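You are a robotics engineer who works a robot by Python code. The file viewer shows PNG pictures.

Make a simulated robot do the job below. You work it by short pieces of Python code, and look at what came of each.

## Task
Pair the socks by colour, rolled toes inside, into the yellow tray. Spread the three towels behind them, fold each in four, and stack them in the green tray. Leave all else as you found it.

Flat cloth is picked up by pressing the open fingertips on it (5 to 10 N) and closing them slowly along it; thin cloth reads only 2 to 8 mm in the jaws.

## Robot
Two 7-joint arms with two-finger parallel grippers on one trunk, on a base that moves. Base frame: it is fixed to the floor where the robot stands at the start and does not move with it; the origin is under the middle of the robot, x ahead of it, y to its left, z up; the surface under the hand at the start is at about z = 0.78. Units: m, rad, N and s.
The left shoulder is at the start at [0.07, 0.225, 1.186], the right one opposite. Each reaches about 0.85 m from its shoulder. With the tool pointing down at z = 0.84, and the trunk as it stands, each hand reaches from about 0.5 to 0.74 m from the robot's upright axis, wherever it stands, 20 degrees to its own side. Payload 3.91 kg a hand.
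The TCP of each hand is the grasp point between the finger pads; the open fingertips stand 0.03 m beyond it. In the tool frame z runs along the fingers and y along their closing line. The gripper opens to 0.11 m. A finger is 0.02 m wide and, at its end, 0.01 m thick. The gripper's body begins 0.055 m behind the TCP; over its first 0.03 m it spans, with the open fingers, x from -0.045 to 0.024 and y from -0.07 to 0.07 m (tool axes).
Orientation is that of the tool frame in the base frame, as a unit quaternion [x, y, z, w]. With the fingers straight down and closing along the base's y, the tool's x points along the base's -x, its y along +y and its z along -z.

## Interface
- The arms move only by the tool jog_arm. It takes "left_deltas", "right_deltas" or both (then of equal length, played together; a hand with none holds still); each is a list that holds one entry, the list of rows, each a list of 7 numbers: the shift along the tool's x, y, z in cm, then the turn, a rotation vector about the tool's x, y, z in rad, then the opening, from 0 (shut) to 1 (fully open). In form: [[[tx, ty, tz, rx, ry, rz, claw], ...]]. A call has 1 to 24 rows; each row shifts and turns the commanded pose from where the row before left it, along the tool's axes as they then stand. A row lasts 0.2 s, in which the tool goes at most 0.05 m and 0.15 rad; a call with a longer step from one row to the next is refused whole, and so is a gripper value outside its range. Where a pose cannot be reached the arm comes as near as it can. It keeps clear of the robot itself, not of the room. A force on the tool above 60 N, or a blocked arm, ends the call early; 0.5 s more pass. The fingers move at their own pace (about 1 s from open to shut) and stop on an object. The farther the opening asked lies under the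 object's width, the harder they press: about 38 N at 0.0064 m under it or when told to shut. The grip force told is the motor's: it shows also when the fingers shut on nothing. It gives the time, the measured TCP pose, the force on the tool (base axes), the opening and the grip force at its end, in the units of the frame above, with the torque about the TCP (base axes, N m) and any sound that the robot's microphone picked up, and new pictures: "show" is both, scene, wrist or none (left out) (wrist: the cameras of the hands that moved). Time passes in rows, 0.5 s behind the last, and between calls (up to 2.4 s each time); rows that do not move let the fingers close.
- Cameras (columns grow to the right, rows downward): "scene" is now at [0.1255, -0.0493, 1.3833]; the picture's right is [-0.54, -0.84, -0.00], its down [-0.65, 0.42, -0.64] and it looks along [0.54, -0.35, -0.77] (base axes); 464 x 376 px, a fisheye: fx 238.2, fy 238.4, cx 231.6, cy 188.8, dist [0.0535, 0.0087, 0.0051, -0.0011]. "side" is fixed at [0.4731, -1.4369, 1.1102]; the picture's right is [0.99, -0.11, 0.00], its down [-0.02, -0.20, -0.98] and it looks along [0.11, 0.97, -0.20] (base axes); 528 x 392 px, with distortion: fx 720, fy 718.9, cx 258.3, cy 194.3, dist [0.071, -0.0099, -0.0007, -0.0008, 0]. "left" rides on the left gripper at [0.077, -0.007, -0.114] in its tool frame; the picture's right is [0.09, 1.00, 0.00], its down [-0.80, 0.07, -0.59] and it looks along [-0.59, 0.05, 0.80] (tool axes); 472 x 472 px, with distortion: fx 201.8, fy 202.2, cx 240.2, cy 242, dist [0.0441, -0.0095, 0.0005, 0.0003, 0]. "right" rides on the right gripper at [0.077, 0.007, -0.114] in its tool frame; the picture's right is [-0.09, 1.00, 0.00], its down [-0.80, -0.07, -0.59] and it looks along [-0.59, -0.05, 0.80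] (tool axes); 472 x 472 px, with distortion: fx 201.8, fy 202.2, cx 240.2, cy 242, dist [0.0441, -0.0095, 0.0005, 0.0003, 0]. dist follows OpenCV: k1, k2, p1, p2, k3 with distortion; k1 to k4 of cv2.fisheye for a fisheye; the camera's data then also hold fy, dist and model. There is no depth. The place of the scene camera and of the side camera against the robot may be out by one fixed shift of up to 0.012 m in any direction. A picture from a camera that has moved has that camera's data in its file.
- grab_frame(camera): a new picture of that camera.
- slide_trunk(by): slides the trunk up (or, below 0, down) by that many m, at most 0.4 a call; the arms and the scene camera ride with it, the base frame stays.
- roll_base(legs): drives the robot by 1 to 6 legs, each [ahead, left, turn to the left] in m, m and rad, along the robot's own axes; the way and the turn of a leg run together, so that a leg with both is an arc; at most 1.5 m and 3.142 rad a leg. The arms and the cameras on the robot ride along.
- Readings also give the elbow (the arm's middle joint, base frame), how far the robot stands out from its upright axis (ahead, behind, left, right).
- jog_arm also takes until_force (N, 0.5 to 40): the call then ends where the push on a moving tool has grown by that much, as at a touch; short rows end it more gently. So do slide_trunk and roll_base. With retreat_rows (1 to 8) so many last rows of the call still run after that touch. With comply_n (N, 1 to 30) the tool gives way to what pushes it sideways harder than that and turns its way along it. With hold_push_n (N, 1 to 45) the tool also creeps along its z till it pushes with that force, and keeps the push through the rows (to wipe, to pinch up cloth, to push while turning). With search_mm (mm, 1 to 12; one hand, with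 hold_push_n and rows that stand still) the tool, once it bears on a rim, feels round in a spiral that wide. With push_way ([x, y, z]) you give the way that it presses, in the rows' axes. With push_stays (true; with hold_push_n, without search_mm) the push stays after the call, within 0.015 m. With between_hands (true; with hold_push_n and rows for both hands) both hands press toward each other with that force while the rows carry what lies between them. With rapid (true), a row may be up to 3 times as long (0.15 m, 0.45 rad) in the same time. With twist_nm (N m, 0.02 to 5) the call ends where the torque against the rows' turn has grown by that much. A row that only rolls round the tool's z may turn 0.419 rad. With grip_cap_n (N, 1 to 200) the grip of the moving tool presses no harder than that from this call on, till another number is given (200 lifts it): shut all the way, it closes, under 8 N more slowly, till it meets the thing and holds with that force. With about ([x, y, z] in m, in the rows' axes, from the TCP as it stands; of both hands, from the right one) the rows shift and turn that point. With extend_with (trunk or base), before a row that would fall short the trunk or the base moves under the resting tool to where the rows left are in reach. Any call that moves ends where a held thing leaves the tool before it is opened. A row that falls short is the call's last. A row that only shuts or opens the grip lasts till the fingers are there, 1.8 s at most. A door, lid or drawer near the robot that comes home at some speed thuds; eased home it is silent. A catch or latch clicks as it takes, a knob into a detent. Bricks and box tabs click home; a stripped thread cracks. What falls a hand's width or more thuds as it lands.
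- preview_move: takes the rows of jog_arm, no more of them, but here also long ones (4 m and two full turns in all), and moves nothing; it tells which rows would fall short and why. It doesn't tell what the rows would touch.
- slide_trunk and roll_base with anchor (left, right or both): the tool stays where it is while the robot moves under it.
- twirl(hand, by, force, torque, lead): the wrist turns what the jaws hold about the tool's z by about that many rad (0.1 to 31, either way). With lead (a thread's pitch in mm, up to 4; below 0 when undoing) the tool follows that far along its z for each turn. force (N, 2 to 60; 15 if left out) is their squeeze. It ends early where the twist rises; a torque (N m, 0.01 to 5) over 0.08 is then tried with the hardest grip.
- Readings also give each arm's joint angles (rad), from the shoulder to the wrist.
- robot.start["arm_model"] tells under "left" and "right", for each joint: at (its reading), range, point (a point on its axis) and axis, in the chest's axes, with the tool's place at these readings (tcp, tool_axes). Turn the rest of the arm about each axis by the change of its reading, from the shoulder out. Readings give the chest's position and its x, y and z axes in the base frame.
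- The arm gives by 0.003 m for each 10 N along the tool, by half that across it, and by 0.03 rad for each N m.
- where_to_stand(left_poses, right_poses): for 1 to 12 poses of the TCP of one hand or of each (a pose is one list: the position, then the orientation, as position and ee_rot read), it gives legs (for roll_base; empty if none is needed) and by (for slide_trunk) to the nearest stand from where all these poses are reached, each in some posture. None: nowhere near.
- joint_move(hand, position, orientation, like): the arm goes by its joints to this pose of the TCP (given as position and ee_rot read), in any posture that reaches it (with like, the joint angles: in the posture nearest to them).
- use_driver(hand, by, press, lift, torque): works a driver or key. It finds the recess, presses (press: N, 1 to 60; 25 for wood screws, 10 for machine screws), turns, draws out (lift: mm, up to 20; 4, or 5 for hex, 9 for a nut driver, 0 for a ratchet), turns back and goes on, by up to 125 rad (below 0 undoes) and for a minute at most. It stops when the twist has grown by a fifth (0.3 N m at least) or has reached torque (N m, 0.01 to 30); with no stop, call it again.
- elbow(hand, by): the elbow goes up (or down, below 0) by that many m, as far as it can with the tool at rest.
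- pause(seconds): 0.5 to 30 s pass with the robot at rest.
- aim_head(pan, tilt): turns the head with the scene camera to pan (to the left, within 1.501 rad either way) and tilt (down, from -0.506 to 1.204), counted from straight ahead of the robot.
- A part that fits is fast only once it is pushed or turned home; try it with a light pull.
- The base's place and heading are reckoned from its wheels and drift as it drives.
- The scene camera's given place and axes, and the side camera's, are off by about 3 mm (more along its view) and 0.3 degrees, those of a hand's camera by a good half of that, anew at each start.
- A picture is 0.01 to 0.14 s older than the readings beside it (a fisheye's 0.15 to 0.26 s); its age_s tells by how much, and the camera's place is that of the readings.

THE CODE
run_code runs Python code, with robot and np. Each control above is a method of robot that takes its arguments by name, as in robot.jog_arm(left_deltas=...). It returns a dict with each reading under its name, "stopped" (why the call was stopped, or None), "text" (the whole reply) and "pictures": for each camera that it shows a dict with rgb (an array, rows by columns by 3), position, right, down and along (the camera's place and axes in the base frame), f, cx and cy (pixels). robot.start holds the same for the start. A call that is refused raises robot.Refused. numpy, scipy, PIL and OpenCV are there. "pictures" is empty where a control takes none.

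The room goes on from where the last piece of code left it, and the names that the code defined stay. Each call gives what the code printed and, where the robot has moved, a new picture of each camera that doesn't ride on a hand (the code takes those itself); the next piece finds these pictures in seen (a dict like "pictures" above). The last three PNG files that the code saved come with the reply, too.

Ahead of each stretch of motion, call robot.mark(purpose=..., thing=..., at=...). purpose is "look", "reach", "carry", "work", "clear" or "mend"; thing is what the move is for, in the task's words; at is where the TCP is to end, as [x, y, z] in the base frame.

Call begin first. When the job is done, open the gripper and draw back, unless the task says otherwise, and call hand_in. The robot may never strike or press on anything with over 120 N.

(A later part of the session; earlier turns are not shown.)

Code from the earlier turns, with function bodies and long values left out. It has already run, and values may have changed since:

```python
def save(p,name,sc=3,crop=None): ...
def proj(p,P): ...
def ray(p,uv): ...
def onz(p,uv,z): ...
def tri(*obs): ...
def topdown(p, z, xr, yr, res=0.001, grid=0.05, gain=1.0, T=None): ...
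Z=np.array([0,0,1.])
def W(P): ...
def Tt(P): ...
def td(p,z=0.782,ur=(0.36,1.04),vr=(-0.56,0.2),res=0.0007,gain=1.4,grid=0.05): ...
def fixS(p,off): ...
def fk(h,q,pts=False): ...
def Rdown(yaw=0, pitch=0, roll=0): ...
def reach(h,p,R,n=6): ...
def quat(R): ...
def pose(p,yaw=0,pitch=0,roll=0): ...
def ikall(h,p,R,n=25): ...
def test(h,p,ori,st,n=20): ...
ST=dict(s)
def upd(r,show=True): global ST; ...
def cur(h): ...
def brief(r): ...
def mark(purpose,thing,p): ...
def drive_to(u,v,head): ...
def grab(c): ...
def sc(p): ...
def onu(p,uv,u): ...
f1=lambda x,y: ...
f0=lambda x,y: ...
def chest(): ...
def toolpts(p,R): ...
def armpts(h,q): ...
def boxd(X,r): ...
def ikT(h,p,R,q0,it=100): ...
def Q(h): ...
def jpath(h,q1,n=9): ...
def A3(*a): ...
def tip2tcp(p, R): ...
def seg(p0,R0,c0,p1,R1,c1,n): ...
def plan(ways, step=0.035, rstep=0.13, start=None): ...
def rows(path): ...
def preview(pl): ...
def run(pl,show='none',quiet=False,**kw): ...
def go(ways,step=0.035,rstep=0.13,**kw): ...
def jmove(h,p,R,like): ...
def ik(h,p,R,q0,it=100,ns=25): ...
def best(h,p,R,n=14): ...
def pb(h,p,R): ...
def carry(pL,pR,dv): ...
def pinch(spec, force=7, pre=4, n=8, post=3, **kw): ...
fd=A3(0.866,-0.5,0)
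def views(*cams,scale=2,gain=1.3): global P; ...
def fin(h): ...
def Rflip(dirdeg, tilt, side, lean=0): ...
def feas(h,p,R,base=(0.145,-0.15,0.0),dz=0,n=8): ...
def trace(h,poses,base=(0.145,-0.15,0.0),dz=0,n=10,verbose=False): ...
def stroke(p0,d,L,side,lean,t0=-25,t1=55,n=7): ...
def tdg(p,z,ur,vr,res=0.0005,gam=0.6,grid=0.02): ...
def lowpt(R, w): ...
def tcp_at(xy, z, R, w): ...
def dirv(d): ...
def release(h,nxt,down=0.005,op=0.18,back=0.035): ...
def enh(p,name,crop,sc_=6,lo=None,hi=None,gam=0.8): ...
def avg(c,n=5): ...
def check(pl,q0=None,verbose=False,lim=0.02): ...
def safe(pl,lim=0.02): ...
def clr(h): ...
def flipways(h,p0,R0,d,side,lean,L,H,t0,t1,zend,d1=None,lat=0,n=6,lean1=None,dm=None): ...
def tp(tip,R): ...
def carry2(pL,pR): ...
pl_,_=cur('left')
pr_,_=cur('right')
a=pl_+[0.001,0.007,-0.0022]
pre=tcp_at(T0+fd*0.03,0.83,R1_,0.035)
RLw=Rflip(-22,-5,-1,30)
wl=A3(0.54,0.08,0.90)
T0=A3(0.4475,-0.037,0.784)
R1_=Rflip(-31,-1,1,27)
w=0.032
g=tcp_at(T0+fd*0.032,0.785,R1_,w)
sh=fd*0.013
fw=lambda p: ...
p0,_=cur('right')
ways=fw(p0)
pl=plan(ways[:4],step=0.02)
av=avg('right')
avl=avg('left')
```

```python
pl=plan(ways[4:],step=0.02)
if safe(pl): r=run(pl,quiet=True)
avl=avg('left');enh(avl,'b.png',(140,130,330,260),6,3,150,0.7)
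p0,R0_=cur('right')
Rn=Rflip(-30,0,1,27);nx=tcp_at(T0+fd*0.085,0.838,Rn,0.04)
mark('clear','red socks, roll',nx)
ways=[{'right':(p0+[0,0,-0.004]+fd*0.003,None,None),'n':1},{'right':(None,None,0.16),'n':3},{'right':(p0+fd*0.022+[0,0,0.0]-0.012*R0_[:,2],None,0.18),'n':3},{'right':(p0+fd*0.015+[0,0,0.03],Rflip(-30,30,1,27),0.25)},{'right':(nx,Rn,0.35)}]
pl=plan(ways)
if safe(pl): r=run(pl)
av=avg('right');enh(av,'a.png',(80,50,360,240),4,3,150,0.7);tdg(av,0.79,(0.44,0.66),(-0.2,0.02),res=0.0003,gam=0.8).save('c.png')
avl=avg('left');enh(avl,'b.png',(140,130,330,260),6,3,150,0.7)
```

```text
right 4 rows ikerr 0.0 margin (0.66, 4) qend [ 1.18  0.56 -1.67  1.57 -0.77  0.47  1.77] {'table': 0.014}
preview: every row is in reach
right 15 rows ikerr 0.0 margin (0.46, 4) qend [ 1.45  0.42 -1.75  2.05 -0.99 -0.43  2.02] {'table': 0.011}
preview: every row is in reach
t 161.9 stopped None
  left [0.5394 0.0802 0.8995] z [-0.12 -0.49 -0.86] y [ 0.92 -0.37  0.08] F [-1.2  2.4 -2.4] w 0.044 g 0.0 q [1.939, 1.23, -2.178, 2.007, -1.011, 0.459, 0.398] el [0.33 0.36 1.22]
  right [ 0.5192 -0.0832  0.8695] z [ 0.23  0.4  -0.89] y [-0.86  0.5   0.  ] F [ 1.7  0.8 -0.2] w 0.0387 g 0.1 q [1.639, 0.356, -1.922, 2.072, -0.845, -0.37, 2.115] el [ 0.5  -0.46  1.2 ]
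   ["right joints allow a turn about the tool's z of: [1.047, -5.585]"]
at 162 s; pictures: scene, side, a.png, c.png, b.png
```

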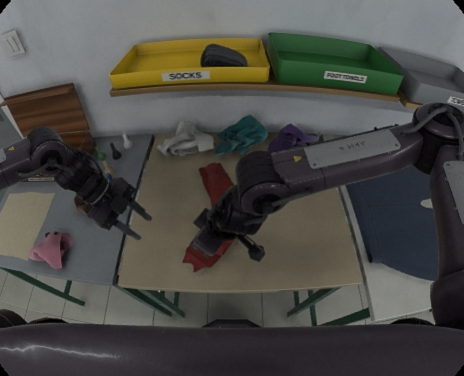

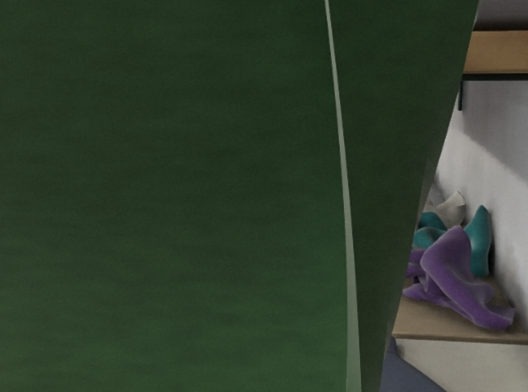

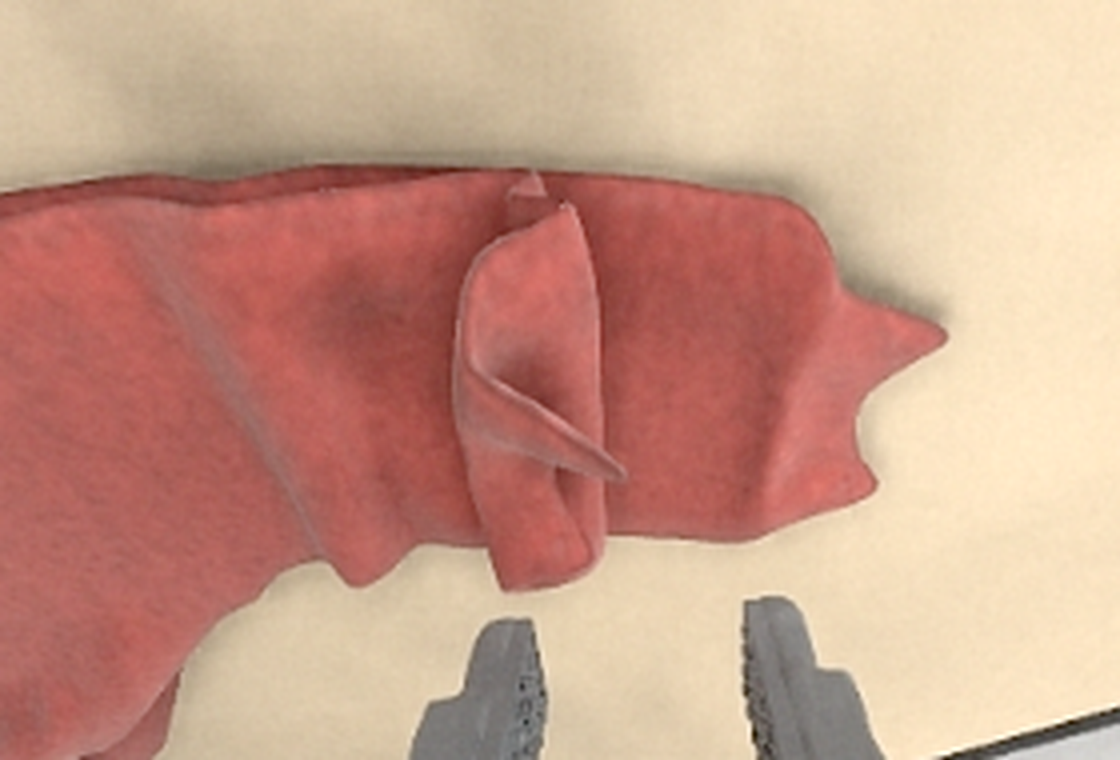

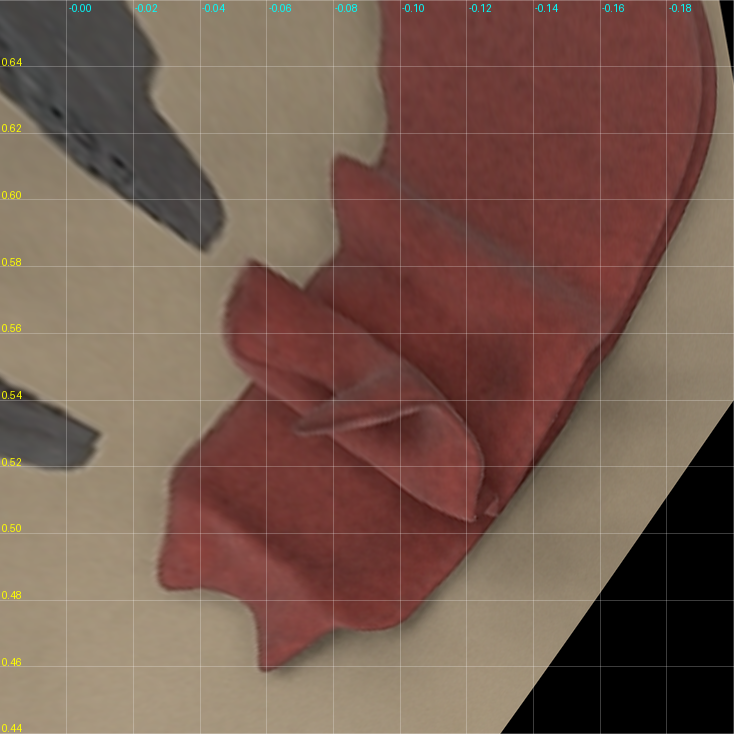

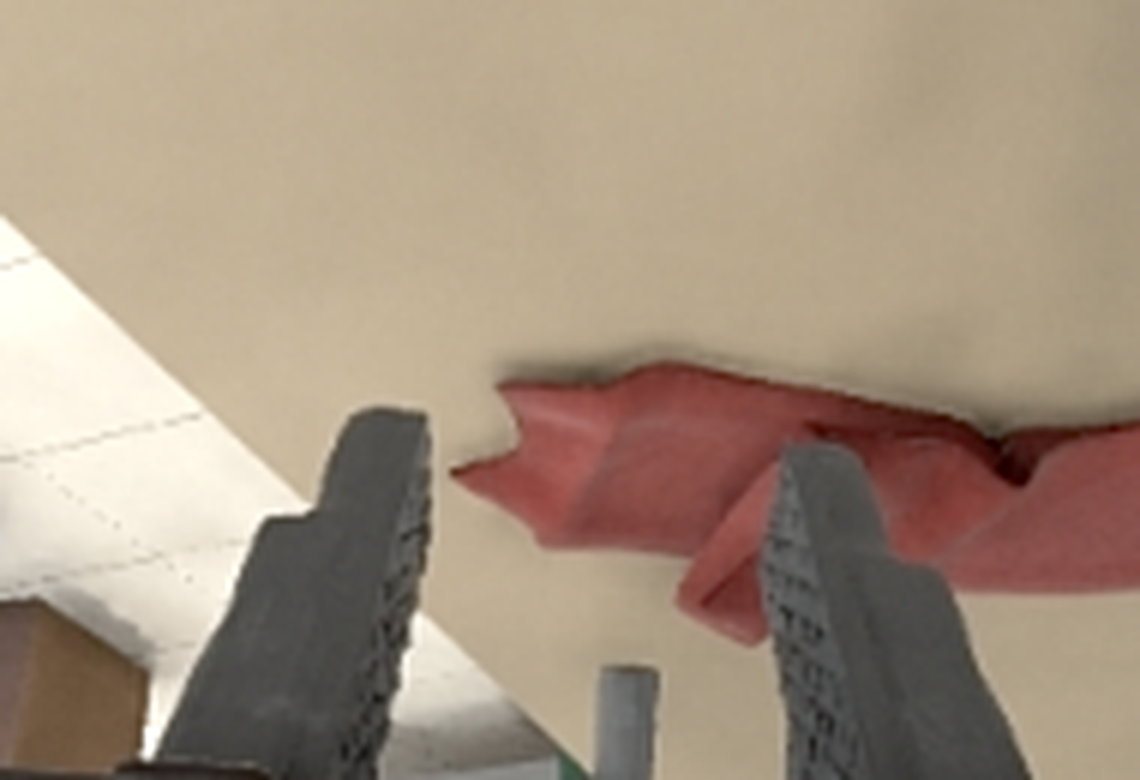

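```python
T1=A3(0.471,-0.044,0);d=-36
R1_=Rflip(d,0,1,27);w=0.032
g=tcp_at(T1+dirv(d)*0.031,0.783,R1_,w);sh=dirv(d)*0.013
ways=[{'right':(g+[0,0,0.025],R1_,w/0.11),'n':3},{'right':(g+[0,0,0.002],R1_,w/0.11),'n':3}]
Rb_=Rflip(-30,0,1,27);dr=-fd*0.03+[0,0,0.006]
def fw(p): return [{'right':(p+dr,Rb_,None),'n':3}]+flipways('right',p+dr,Rb_,-30,1,27,0.078,0.036,0,48,0.808,n=10)
pl=plan(ways+[{'right':(g+sh,None,0)}]+fw(g+sh))
if safe(pl):
    mark('mend','red socks, toes',g)
    go(ways,quiet=True)
    r=pinch({'right':sh},force=8,pre=3,n=7)
    av=avg('right');enh(av,'a.png',(100,80,360,260),4,3,150,0.7)
    p0,_=cur('right');ways=fw(p0);pl=plan(ways[:6],step=0.02)
    mark('work','red socks, roll',ways[-1]['right'][0])
    if safe(pl): r=run(pl)
    av=avg('right');enh(av,'b.png',(100,60,360,280),4,3,150,0.7)
    avl=avg('left');enh(avl,'c.png',(140,130,330,260),6,3,150,0.7)
```

```text
right 20 rows ikerr 0.0 margin (0.46, 4) qend [ 1.21  0.54 -1.66  1.5  -0.81  0.54  1.73] {'table': 0.019}
preview: every row is in reach
t 166.6 stopped None
  left [0.5396 0.0797 0.8995] z [-0.12 -0.49 -0.86] y [ 0.92 -0.37  0.08] F [-1.1  1.6 -1.7] w 0.044 g 0.0 q [1.941, 1.229, -2.178, 2.005, -1.011, 0.461, 0.398] el [0.33 0.35 1.22]
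  right [ 0.5034 -0.0737  0.8131] z [ 0.26  0.37 -0.89] y [-0.81  0.58  0.  ] F [-2.6  2.7  8. ] w 0.0034 g 15.4 q [1.517, 0.258, -2.002, 1.993, -0.791, -0.522, 2.178] el [ 0.51 -0.43  1.16]
   ["right joints allow a turn about the tool's z of: [4.189, -3.142]"]
right 8 rows ikerr 0.0001 margin (0.5, 4) qend [ 1.3   0.56 -1.63  1.91 -0.88 -0.02  1.87] {}
preview: every row is in reach
t 169.4 stopped None
  left [0.5398 0.0797 0.8996] z [-0.12 -0.49 -0.86] y [ 0.92 -0.37  0.08] F [-0.3  1.  -1.8] w 0.044 g 0.1 q [1.939, 1.23, -2.18, 2.007, -1.011, 0.459, 0.396] el [0.33 0.36 1.22]
  right [ 0.5205 -0.0847  0.8572] z [-0.09  0.57 -0.82] y [-0.79  0.46  0.4 ] F [-1.1  1.4  0.8] w 0.0034 g 15.2 q [1.515, 0.513, -1.895, 1.932, -0.674, 0.042, 1.984] el [ 0.48 -0.5   1.17]
   ["right joints allow a turn about the tool's z of: [1.222, -5.236]"]
at 169 s; pictures: scene, side, a.png, b.png, c.png
```

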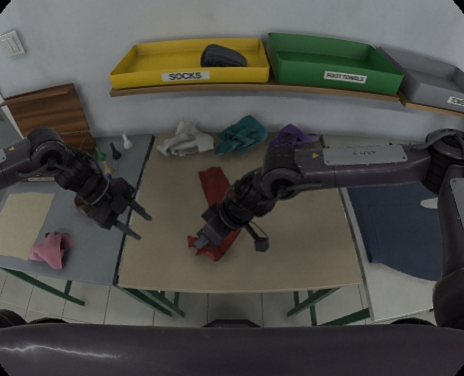

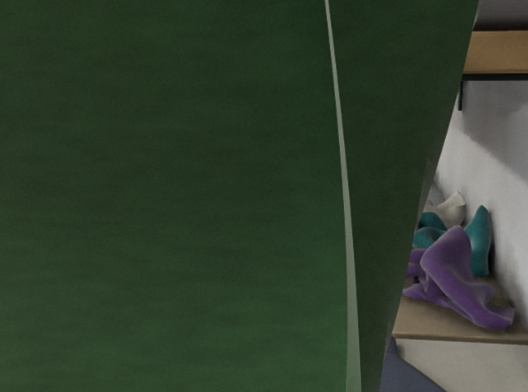

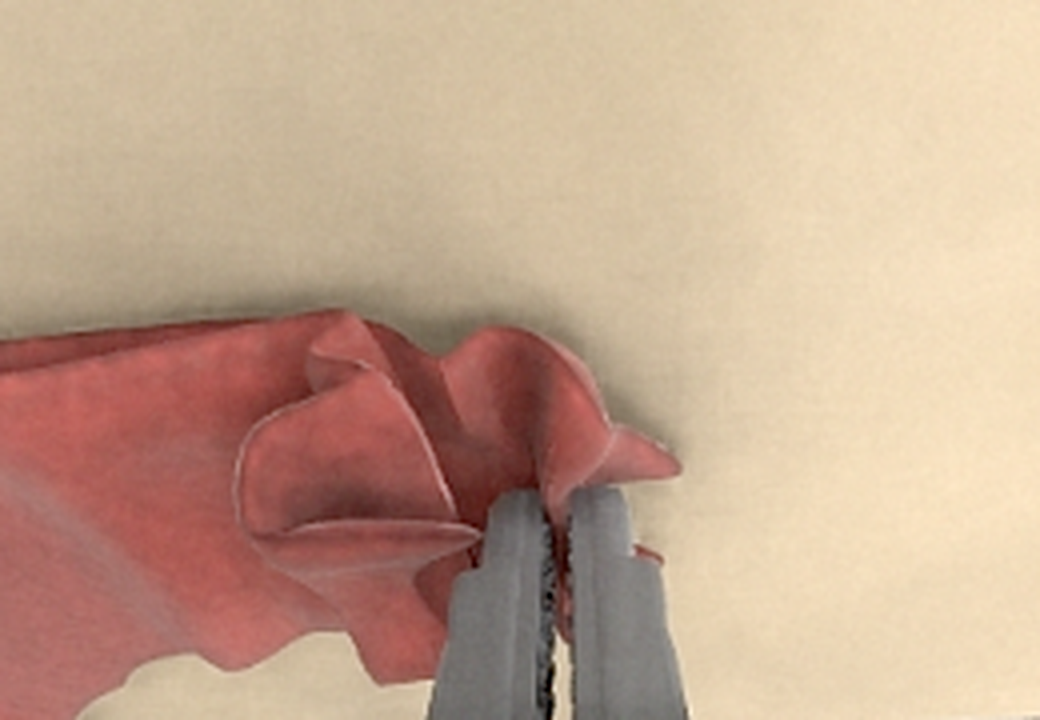

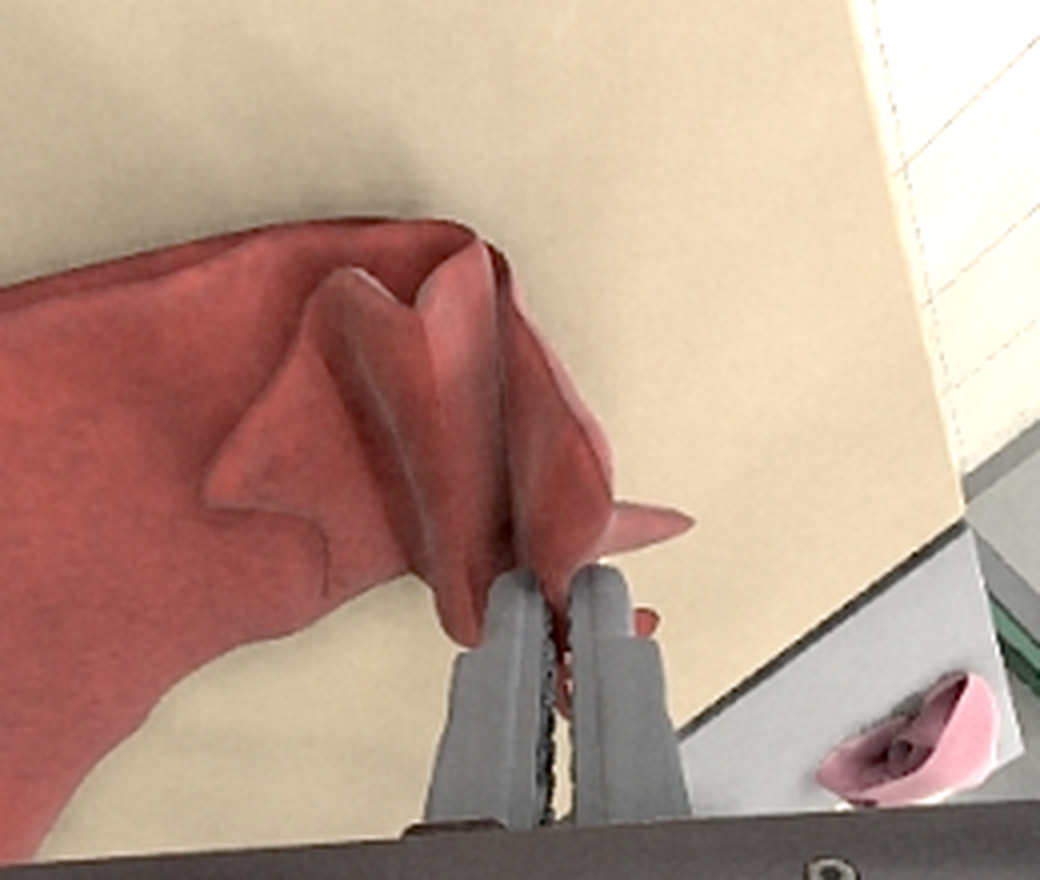

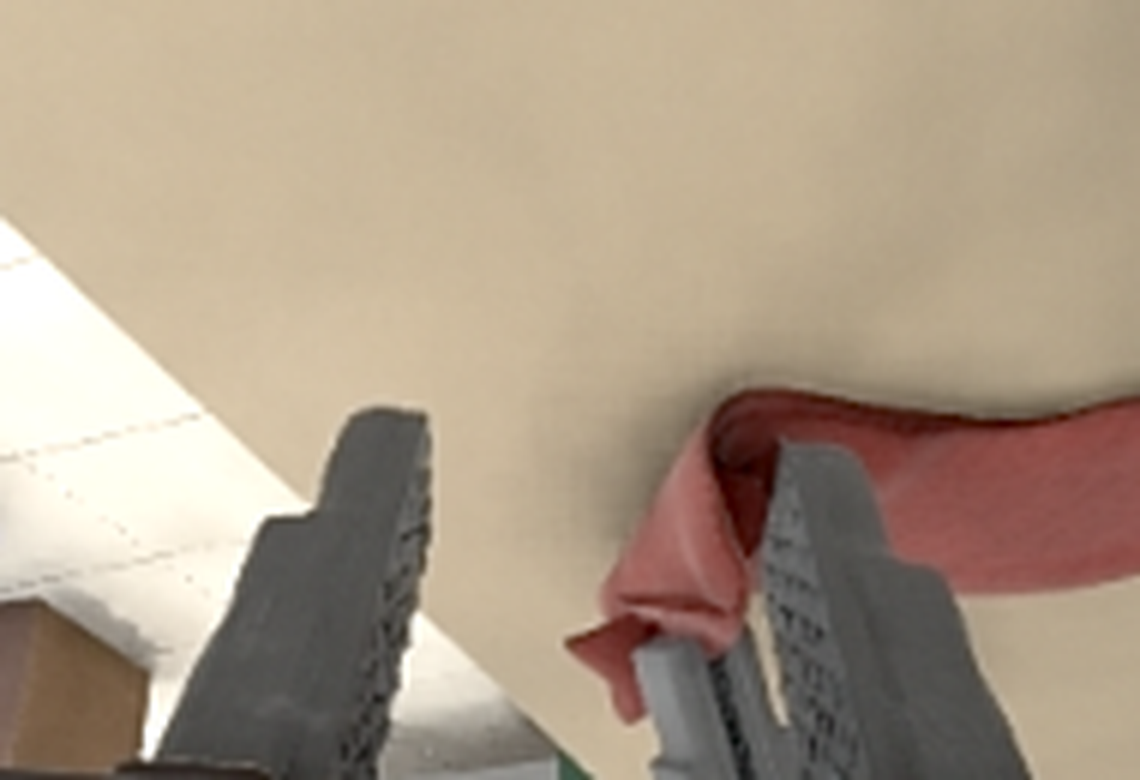

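```python
pl=plan(ways[6:],step=0.02)
if safe(pl): r=run(pl,quiet=True)
av=avg('right');enh(av,'b.png',(100,60,360,280),4,3,150,0.7)
p0,R0_=cur('right')
Rn=Rflip(-30,0,1,27);nx=tcp_at(T0+fd*0.095,0.838,Rn,0.04)
mark('clear','red socks, roll',nx)
ways=[{'right':(p0+[0,0,-0.006]+fd*0.003,None,None),'n':2},{'right':(None,None,0.14),'n':3},{'right':(p0+fd*0.02+[0,0,-0.003]-0.012*R0_[:,2],None,0.18),'n':3},{'right':(p0+fd*0.015+[0,0,0.03],Rflip(-30,30,1,27),0.25)},{'right':(nx,Rn,0.35)}]
pl=plan(ways)
if safe(pl): r=run(pl)
av=avg('right');enh(av,'a.png',(80,50,360,240),4,3,150,0.7);tdg(av,0.79,(0.44,0.66),(-0.2,0.02),res=0.0003,gam=0.8).save('c.png')
```

```text
right 5 rows ikerr 0.0 margin (0.66, 4) qend [ 1.22  0.54 -1.68  1.51 -0.79  0.54  1.74] {'table': 0.019}
preview: every row is in reach
right 16 rows ikerr 0.0 margin (0.47, 4) qend [ 1.46  0.44 -1.75  2.04 -0.98 -0.41  1.99] {'table': 0.012}
preview: every row is in reach
t 174.7 stopped None
  left [0.5397 0.0801 0.8994] z [-0.12 -0.49 -0.86] y [ 0.92 -0.37  0.08] F [-1.1  1.3 -0.6] w 0.044 g 0.0 q [1.941, 1.23, -2.178, 2.007, -1.011, 0.459, 0.398] el [0.33 0.36 1.22]
  right [ 0.5282 -0.0874  0.8693] z [ 0.24  0.39 -0.89] y [-0.86  0.5  -0.01] F [0.1 0.5 0.1] w 0.0384 g 0.0 q [1.669, 0.358, -1.95, 2.059, -0.82, -0.351, 2.108] el [ 0.5  -0.46  1.21]
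   ["right joints allow a turn about the tool's z of: [1.047, -5.585]"]
at 175 s; pictures: scene, side, b.png, a.png, c.png
```

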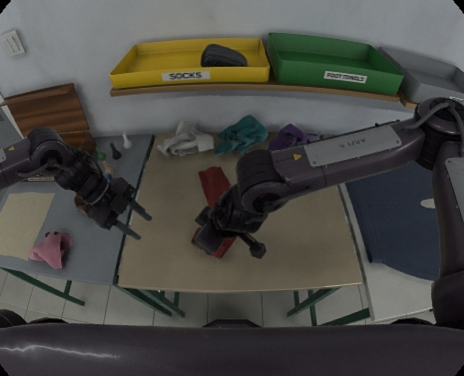

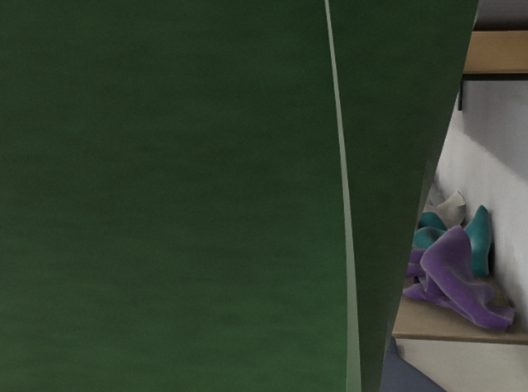

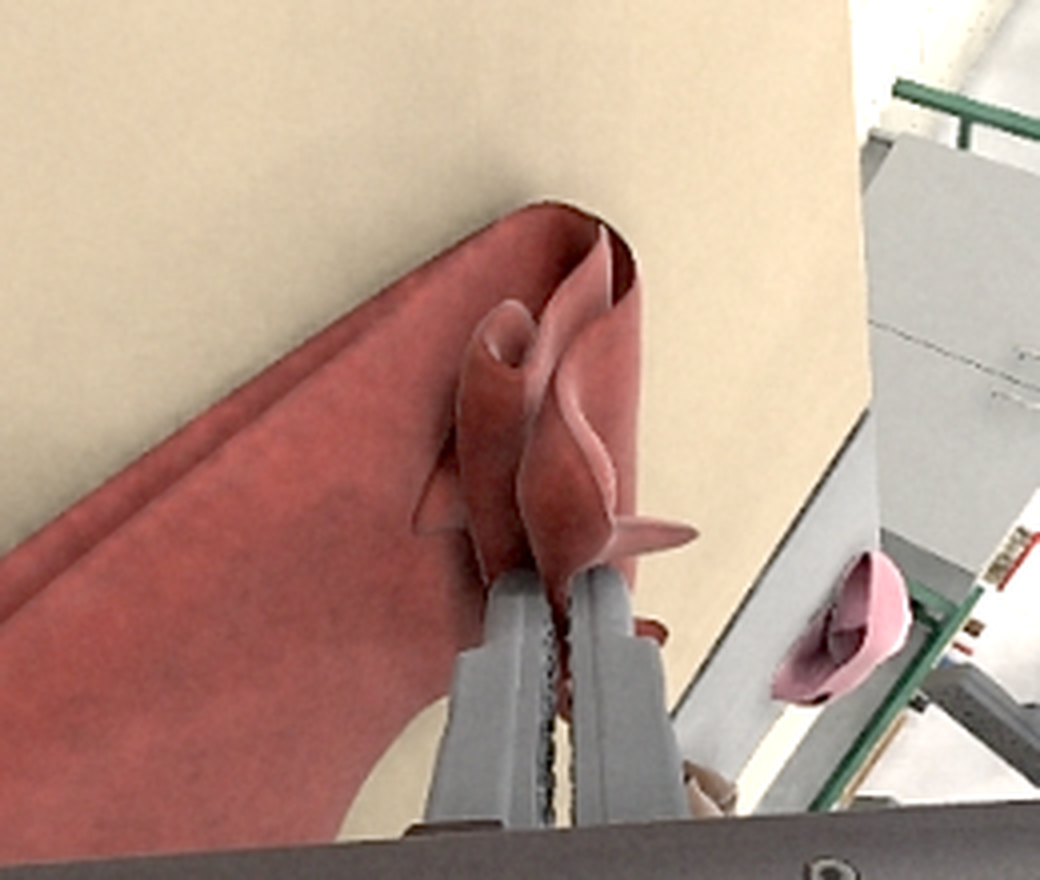

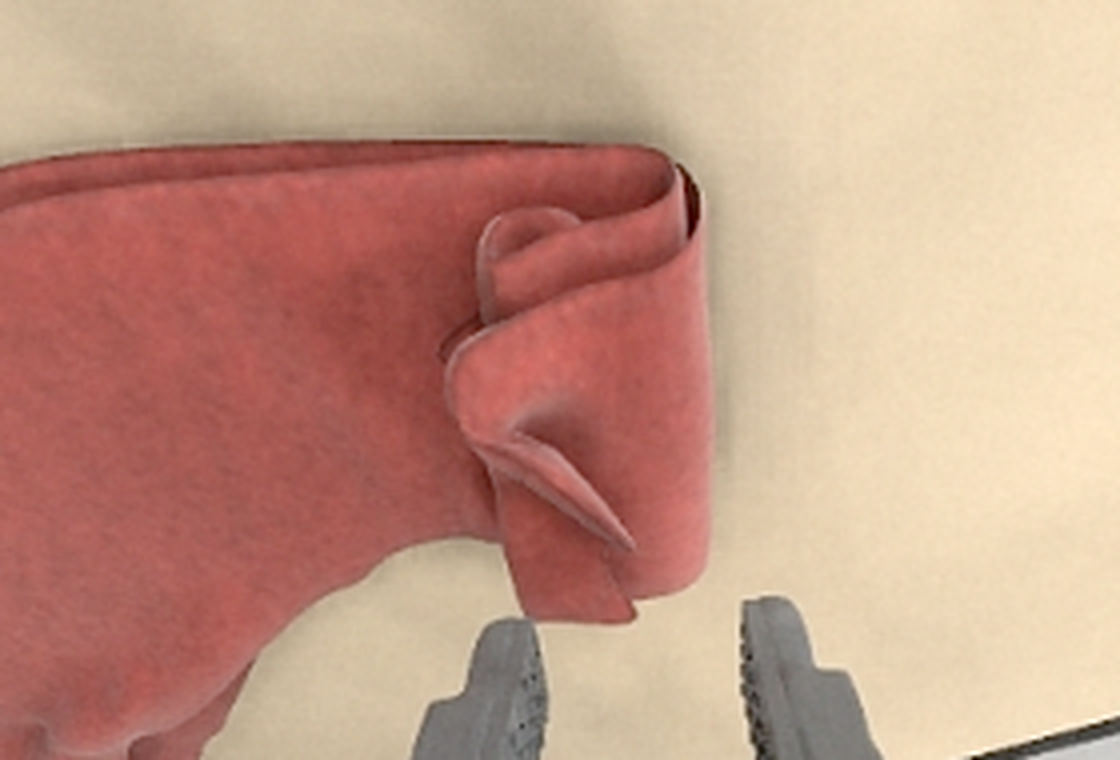

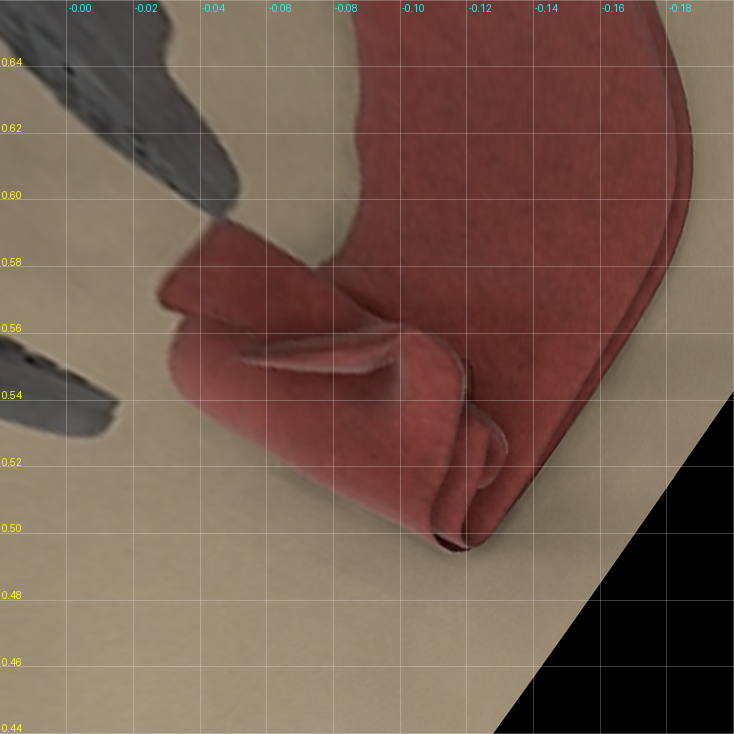

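```python
def flipgrip(h,F,d,side,lean,tilt,w,depth,what,post):
    R=Rflip(d,tilt,side,lean);g=tcp_at(A3(F[0],F[1],0)+dirv(d)*(depth-w/2),0.782,R,w);sh=dirv(d)*(w/2-0.005)
    ways=[{h:(g+[0,0,0.035]-dirv(d)*0.012,R,w/0.11),'n':3},{h:(g+[0,0,0.016]-dirv(d)*0.004,None,None),'n':2},{h:(g+[0,0,0.004],None,None),'n':2}]
    pl=plan(ways+[{h:(g+sh,None,0)}]+post(g+sh,R))
    if not safe(pl): return False
    mark('reach',what,g);go(ways,quiet=True);mark('work',what,g+sh)
    pinch({h:sh},force=7,pre=3,n=7);return True
def doflip(h,post,what):
    p0,R=cur(h);ways=post(p0,R);pl=plan(ways,step=0.02);mark('work',what,ways[-1][h][0])
    if safe(pl): run(pl);print(clr(h))
post=lambda p,R:flipways('right',p,R,-30,1,27,0.072,0.04,-10,48,0.807,d1=-24,n=9)
if flipgrip('right',(0.517,-0.08),-30,1,27,-10,0.034,0.023,'red socks, roll',post):
    av=avg('right');enh(av,'a.png',(100,80,360,260),4,3,150,0.7)
    if ST['right_gripper_width']>0.004: doflip('right',post,'red socks, roll')
    av=avg('right');enh(av,'b.png',(100,60,360,280),4,3,150,0.7)
    avl=avg('left');enh(avl,'c.png',(170,130,360,260),6,3,150,0.7)
```

```text
right 17 rows ikerr 0.0 margin (0.42, 5) qend [ 1.35  0.41 -1.83  1.21 -0.86  0.82  1.58] {'table': 0.018}
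preview: every row is in reach
t 179.2 stopped None
  left [0.5395 0.0797 0.8996] z [-0.12 -0.49 -0.86] y [ 0.92 -0.37  0.08] F [-0.7  1.3 -1.3] w 0.044 g 0.0 q [1.944, 1.23, -2.176, 2.007, -1.016, 0.463, 0.4] el [0.33 0.36 1.22]
  right [ 0.5243 -0.09    0.8204] z [ 0.36  0.32 -0.88] y [-0.86  0.49 -0.17] F [-3.6  2.2  7.1] w 0.0025 g 6.2 q [1.614, 0.23, -2.066, 2.016, -0.799, -0.574, 2.098] el [ 0.51 -0.42  1.19]
   ["right joints allow a turn about the tool's z of: [4.363, -2.793]"]
at 179 s; pictures: scene, side, a.png, b.png, c.png
```

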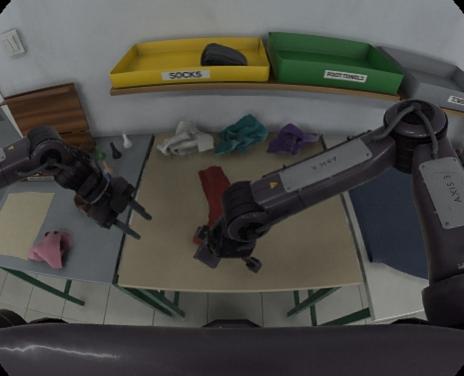

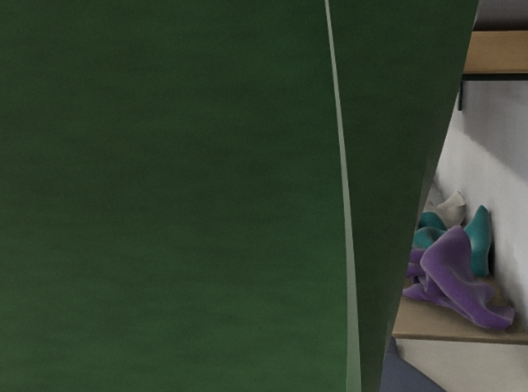

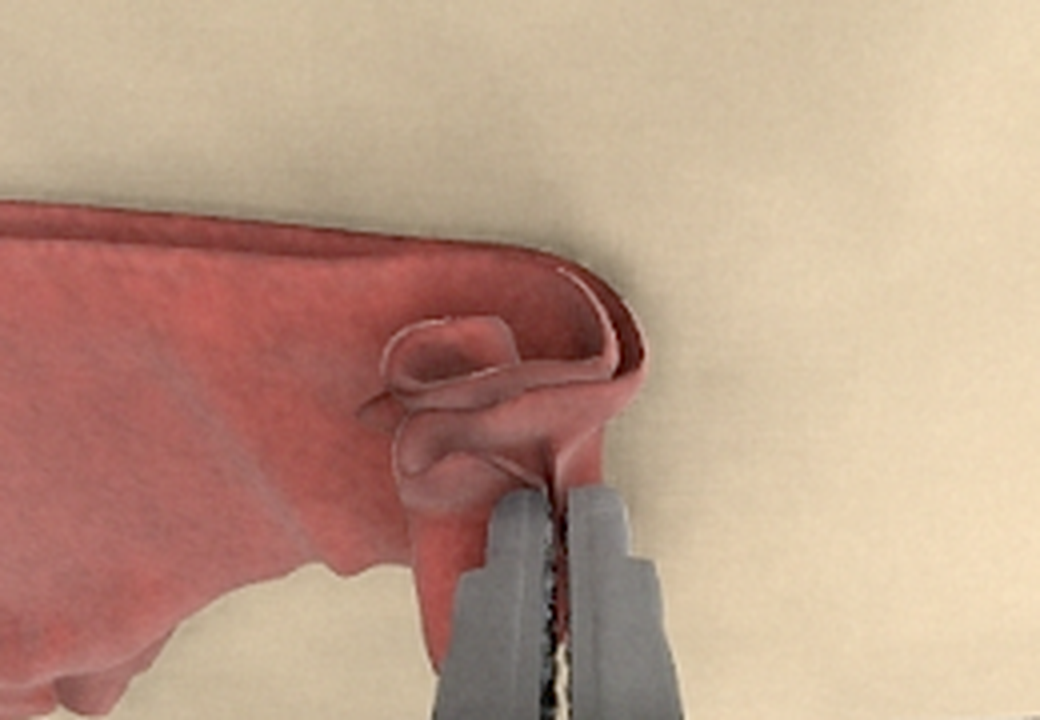

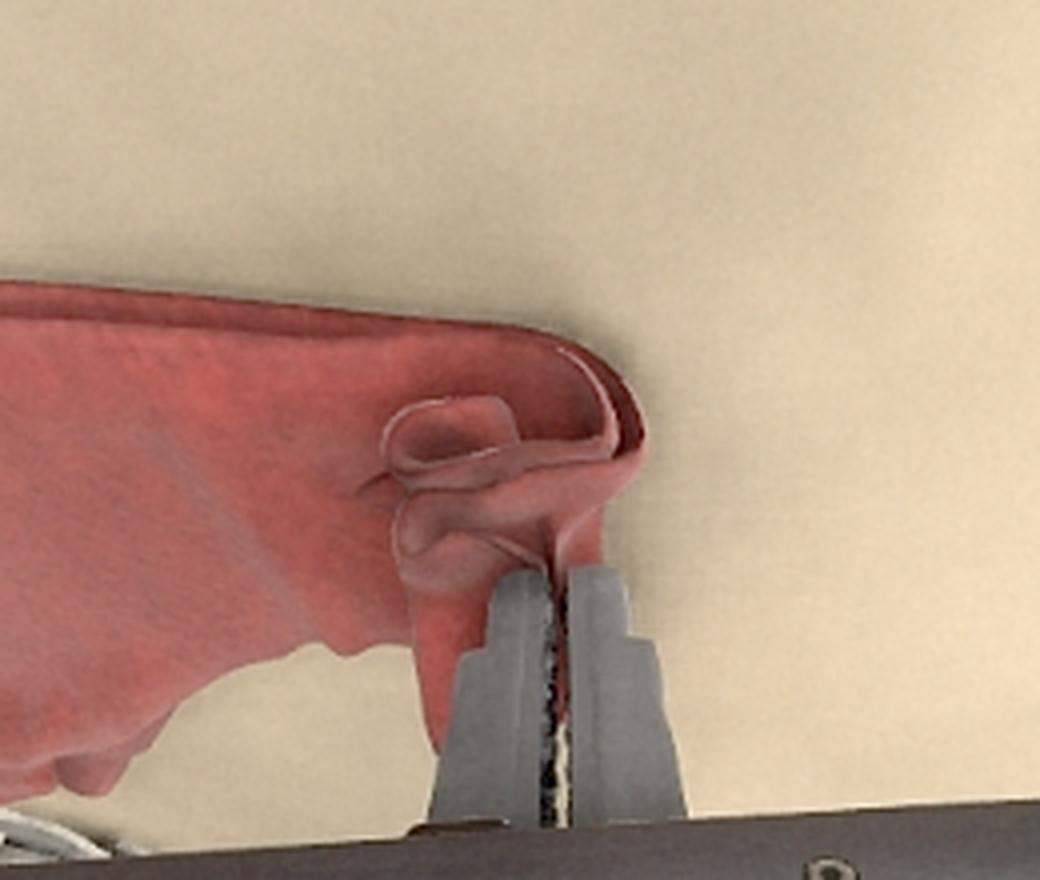

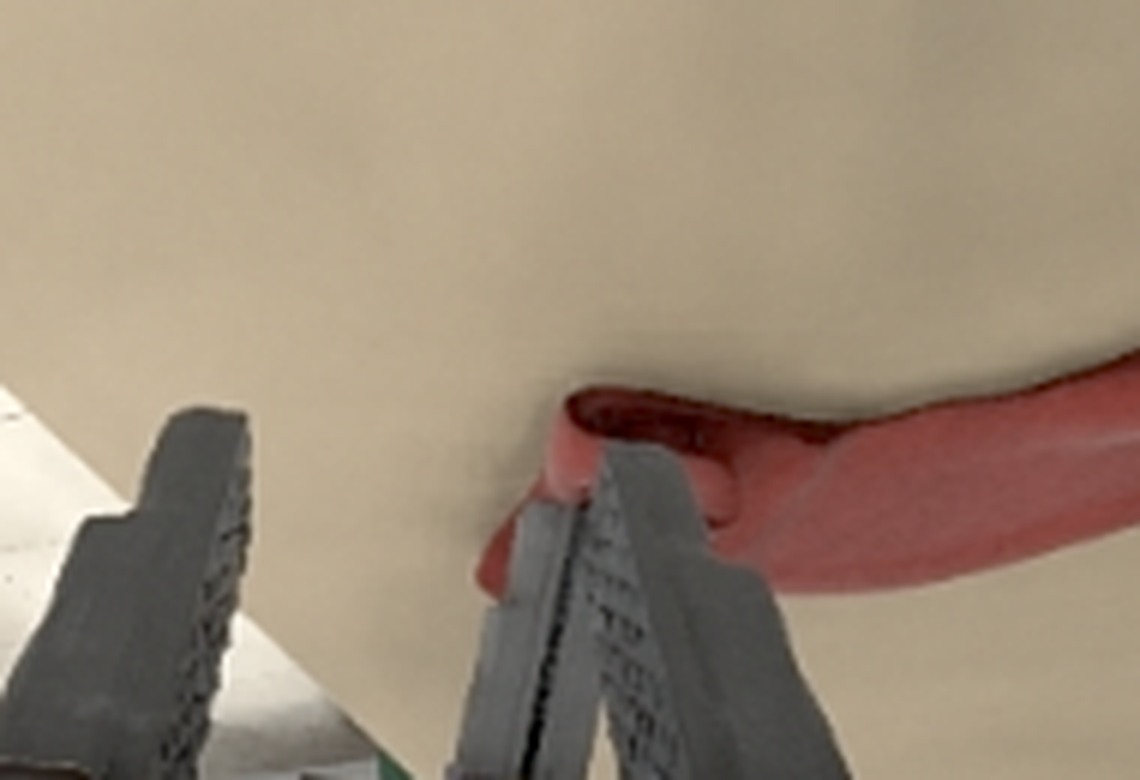

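```python
p0,R=cur('right');ways=post(p0,R);mark('work','red socks, roll',ways[-1]['right'][0])
pl=plan(ways[:5],step=0.02)
if safe(pl): r=run(pl)
av=avg('right');enh(av,'a.png',(100,60,360,280),4,3,150,0.7)
avl=avg('left');enh(avl,'b.png',(170,130,360,260),6,3,150,0.7)
```

```text
right 5 rows ikerr 0.0001 margin (0.5, 4) qend [ 1.4   0.58 -1.69  1.77 -0.89  0.16  1.74] {}
preview: every row is in reach
t 180.6 stopped None
  left [0.5401 0.0794 0.8996] z [-0.12 -0.49 -0.86] y [ 0.92 -0.37  0.08] F [-0.4 -0.5 -1.1] w 0.044 g 0.1 q [1.936, 1.236, -2.164, 2.009, -1.021, 0.461, 0.396] el [0.33 0.36 1.22]
  right [ 0.5767 -0.1174  0.8642] z [-0.1   0.56 -0.83] y [-0.83  0.42  0.38] F [-0.4  1.8  0. ] w 0.0022 g 5.1 q [1.611, 0.536, -1.951, 1.801, -0.675, 0.229, 1.859] el [ 0.48 -0.51  1.19]
   ["right joints allow a turn about the tool's z of: [1.396, -5.236]"]
at 181 s; pictures: scene, side, a.png, b.png
```

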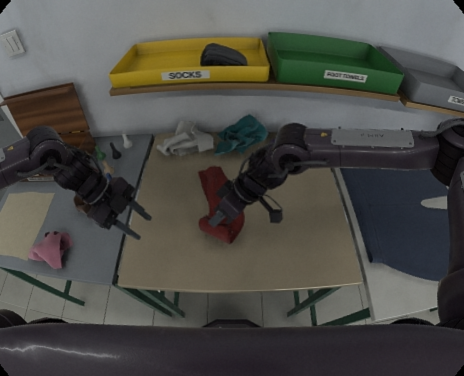

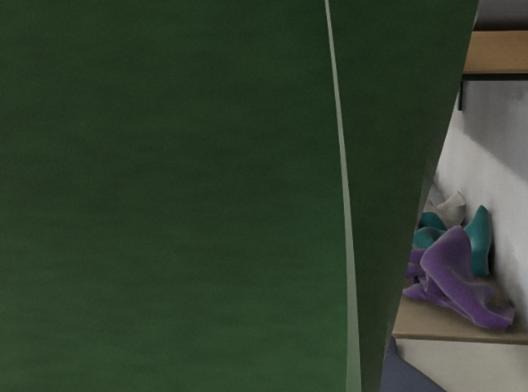

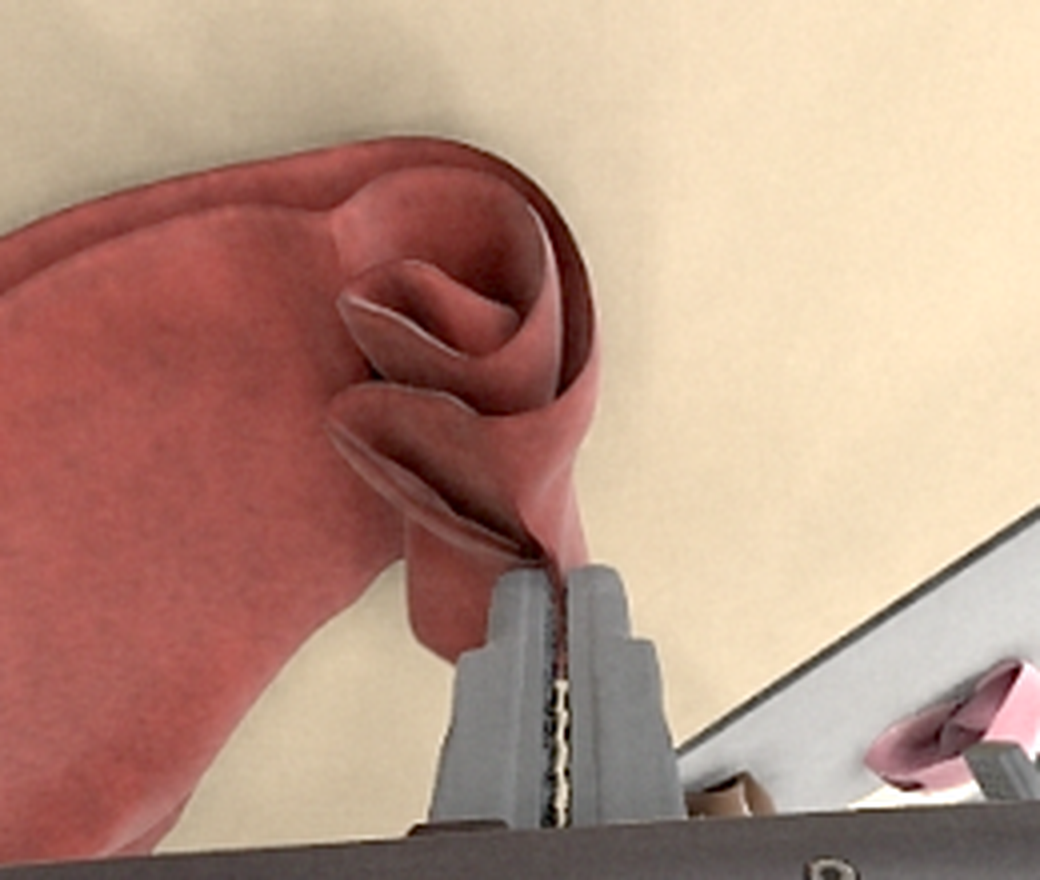

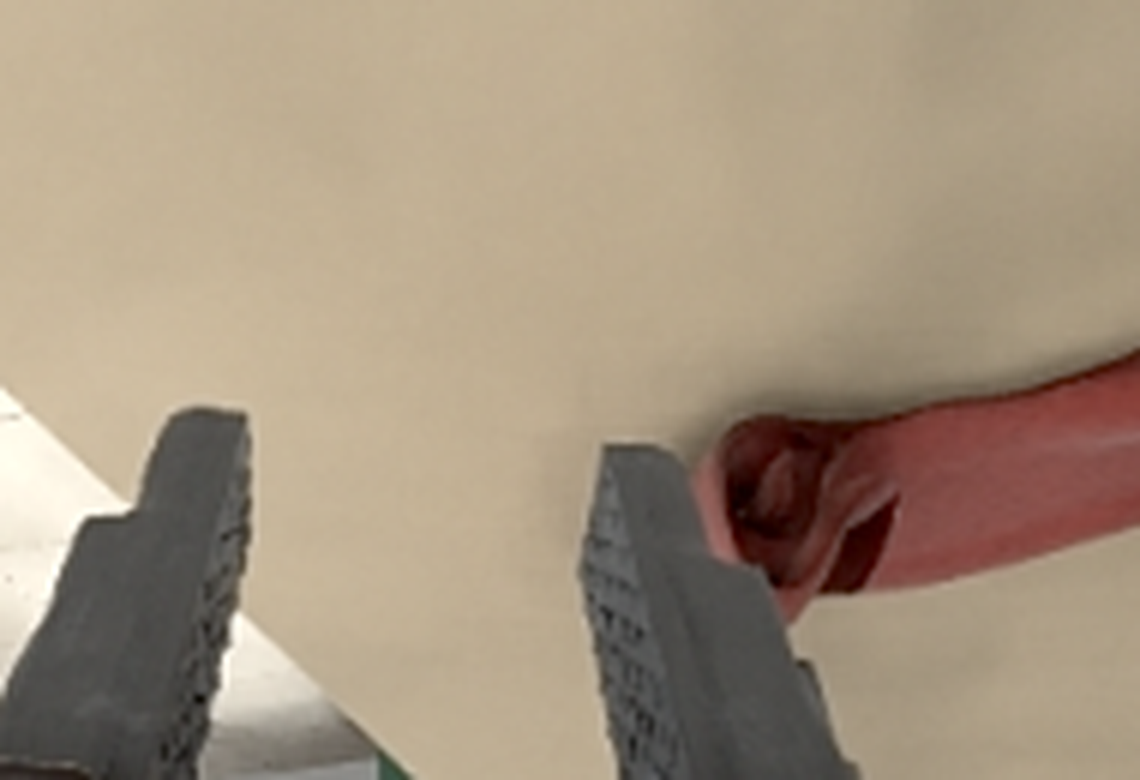

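```python
tip0=fin('right');print(tip0)
ways=[]
for dx,z,t,dd_ in ((0.0,0.838,38,-26),(0.003,0.828,50,-26),(0.02,0.82,53,-25),(0.036,0.813,52,-24),(0.044,0.807,49,-24)):
    R=Rflip(dd_,t,1,27);tip=A3(tip0[0],tip0[1],0)+dirv(-26)*dx+Z*z;ways.append({'right':(tp(tip,R),R,None)})
pl=plan(ways,step=0.015)
if safe(pl): r=run(pl)
av=avg('right');enh(av,'a.png',(100,60,360,280),4,3,150,0.7)
avl=avg('left');enh(avl,'b.png',(170,130,400,260),5,3,150,0.7)
```

```text
[ 0.57385902 -0.10072987  0.83942649]
right 10 rows ikerr 0.0 margin (0.63, 5) qend [ 1.38  0.38 -1.9   1.15 -0.81  0.91  1.6 ] {'table': 0.017}
preview: every row is in reach
t 183.6 stopped None
  left [0.5398 0.0796 0.8996] z [-0.12 -0.49 -0.86] y [ 0.92 -0.37  0.08] F [-0.7 -0.6 -1.4] w 0.044 g 0.0 q [1.936, 1.237, -2.164, 2.011, -1.021, 0.461, 0.398] el [0.33 0.36 1.22]
  right [ 0.6263 -0.1408  0.8242] z [-0.43  0.69 -0.59] y [-0.6   0.27  0.75] F [-1.2  1.6  1.6] w 0.0022 g 4.9 q [1.447, 0.377, -2.012, 1.204, -0.648, 0.934, 1.726] el [ 0.5  -0.47  1.14]
   ["right joints allow a turn about the tool's z of: [1.745, -5.411]"]
at 184 s; pictures: scene, side, a.png, b.png
```

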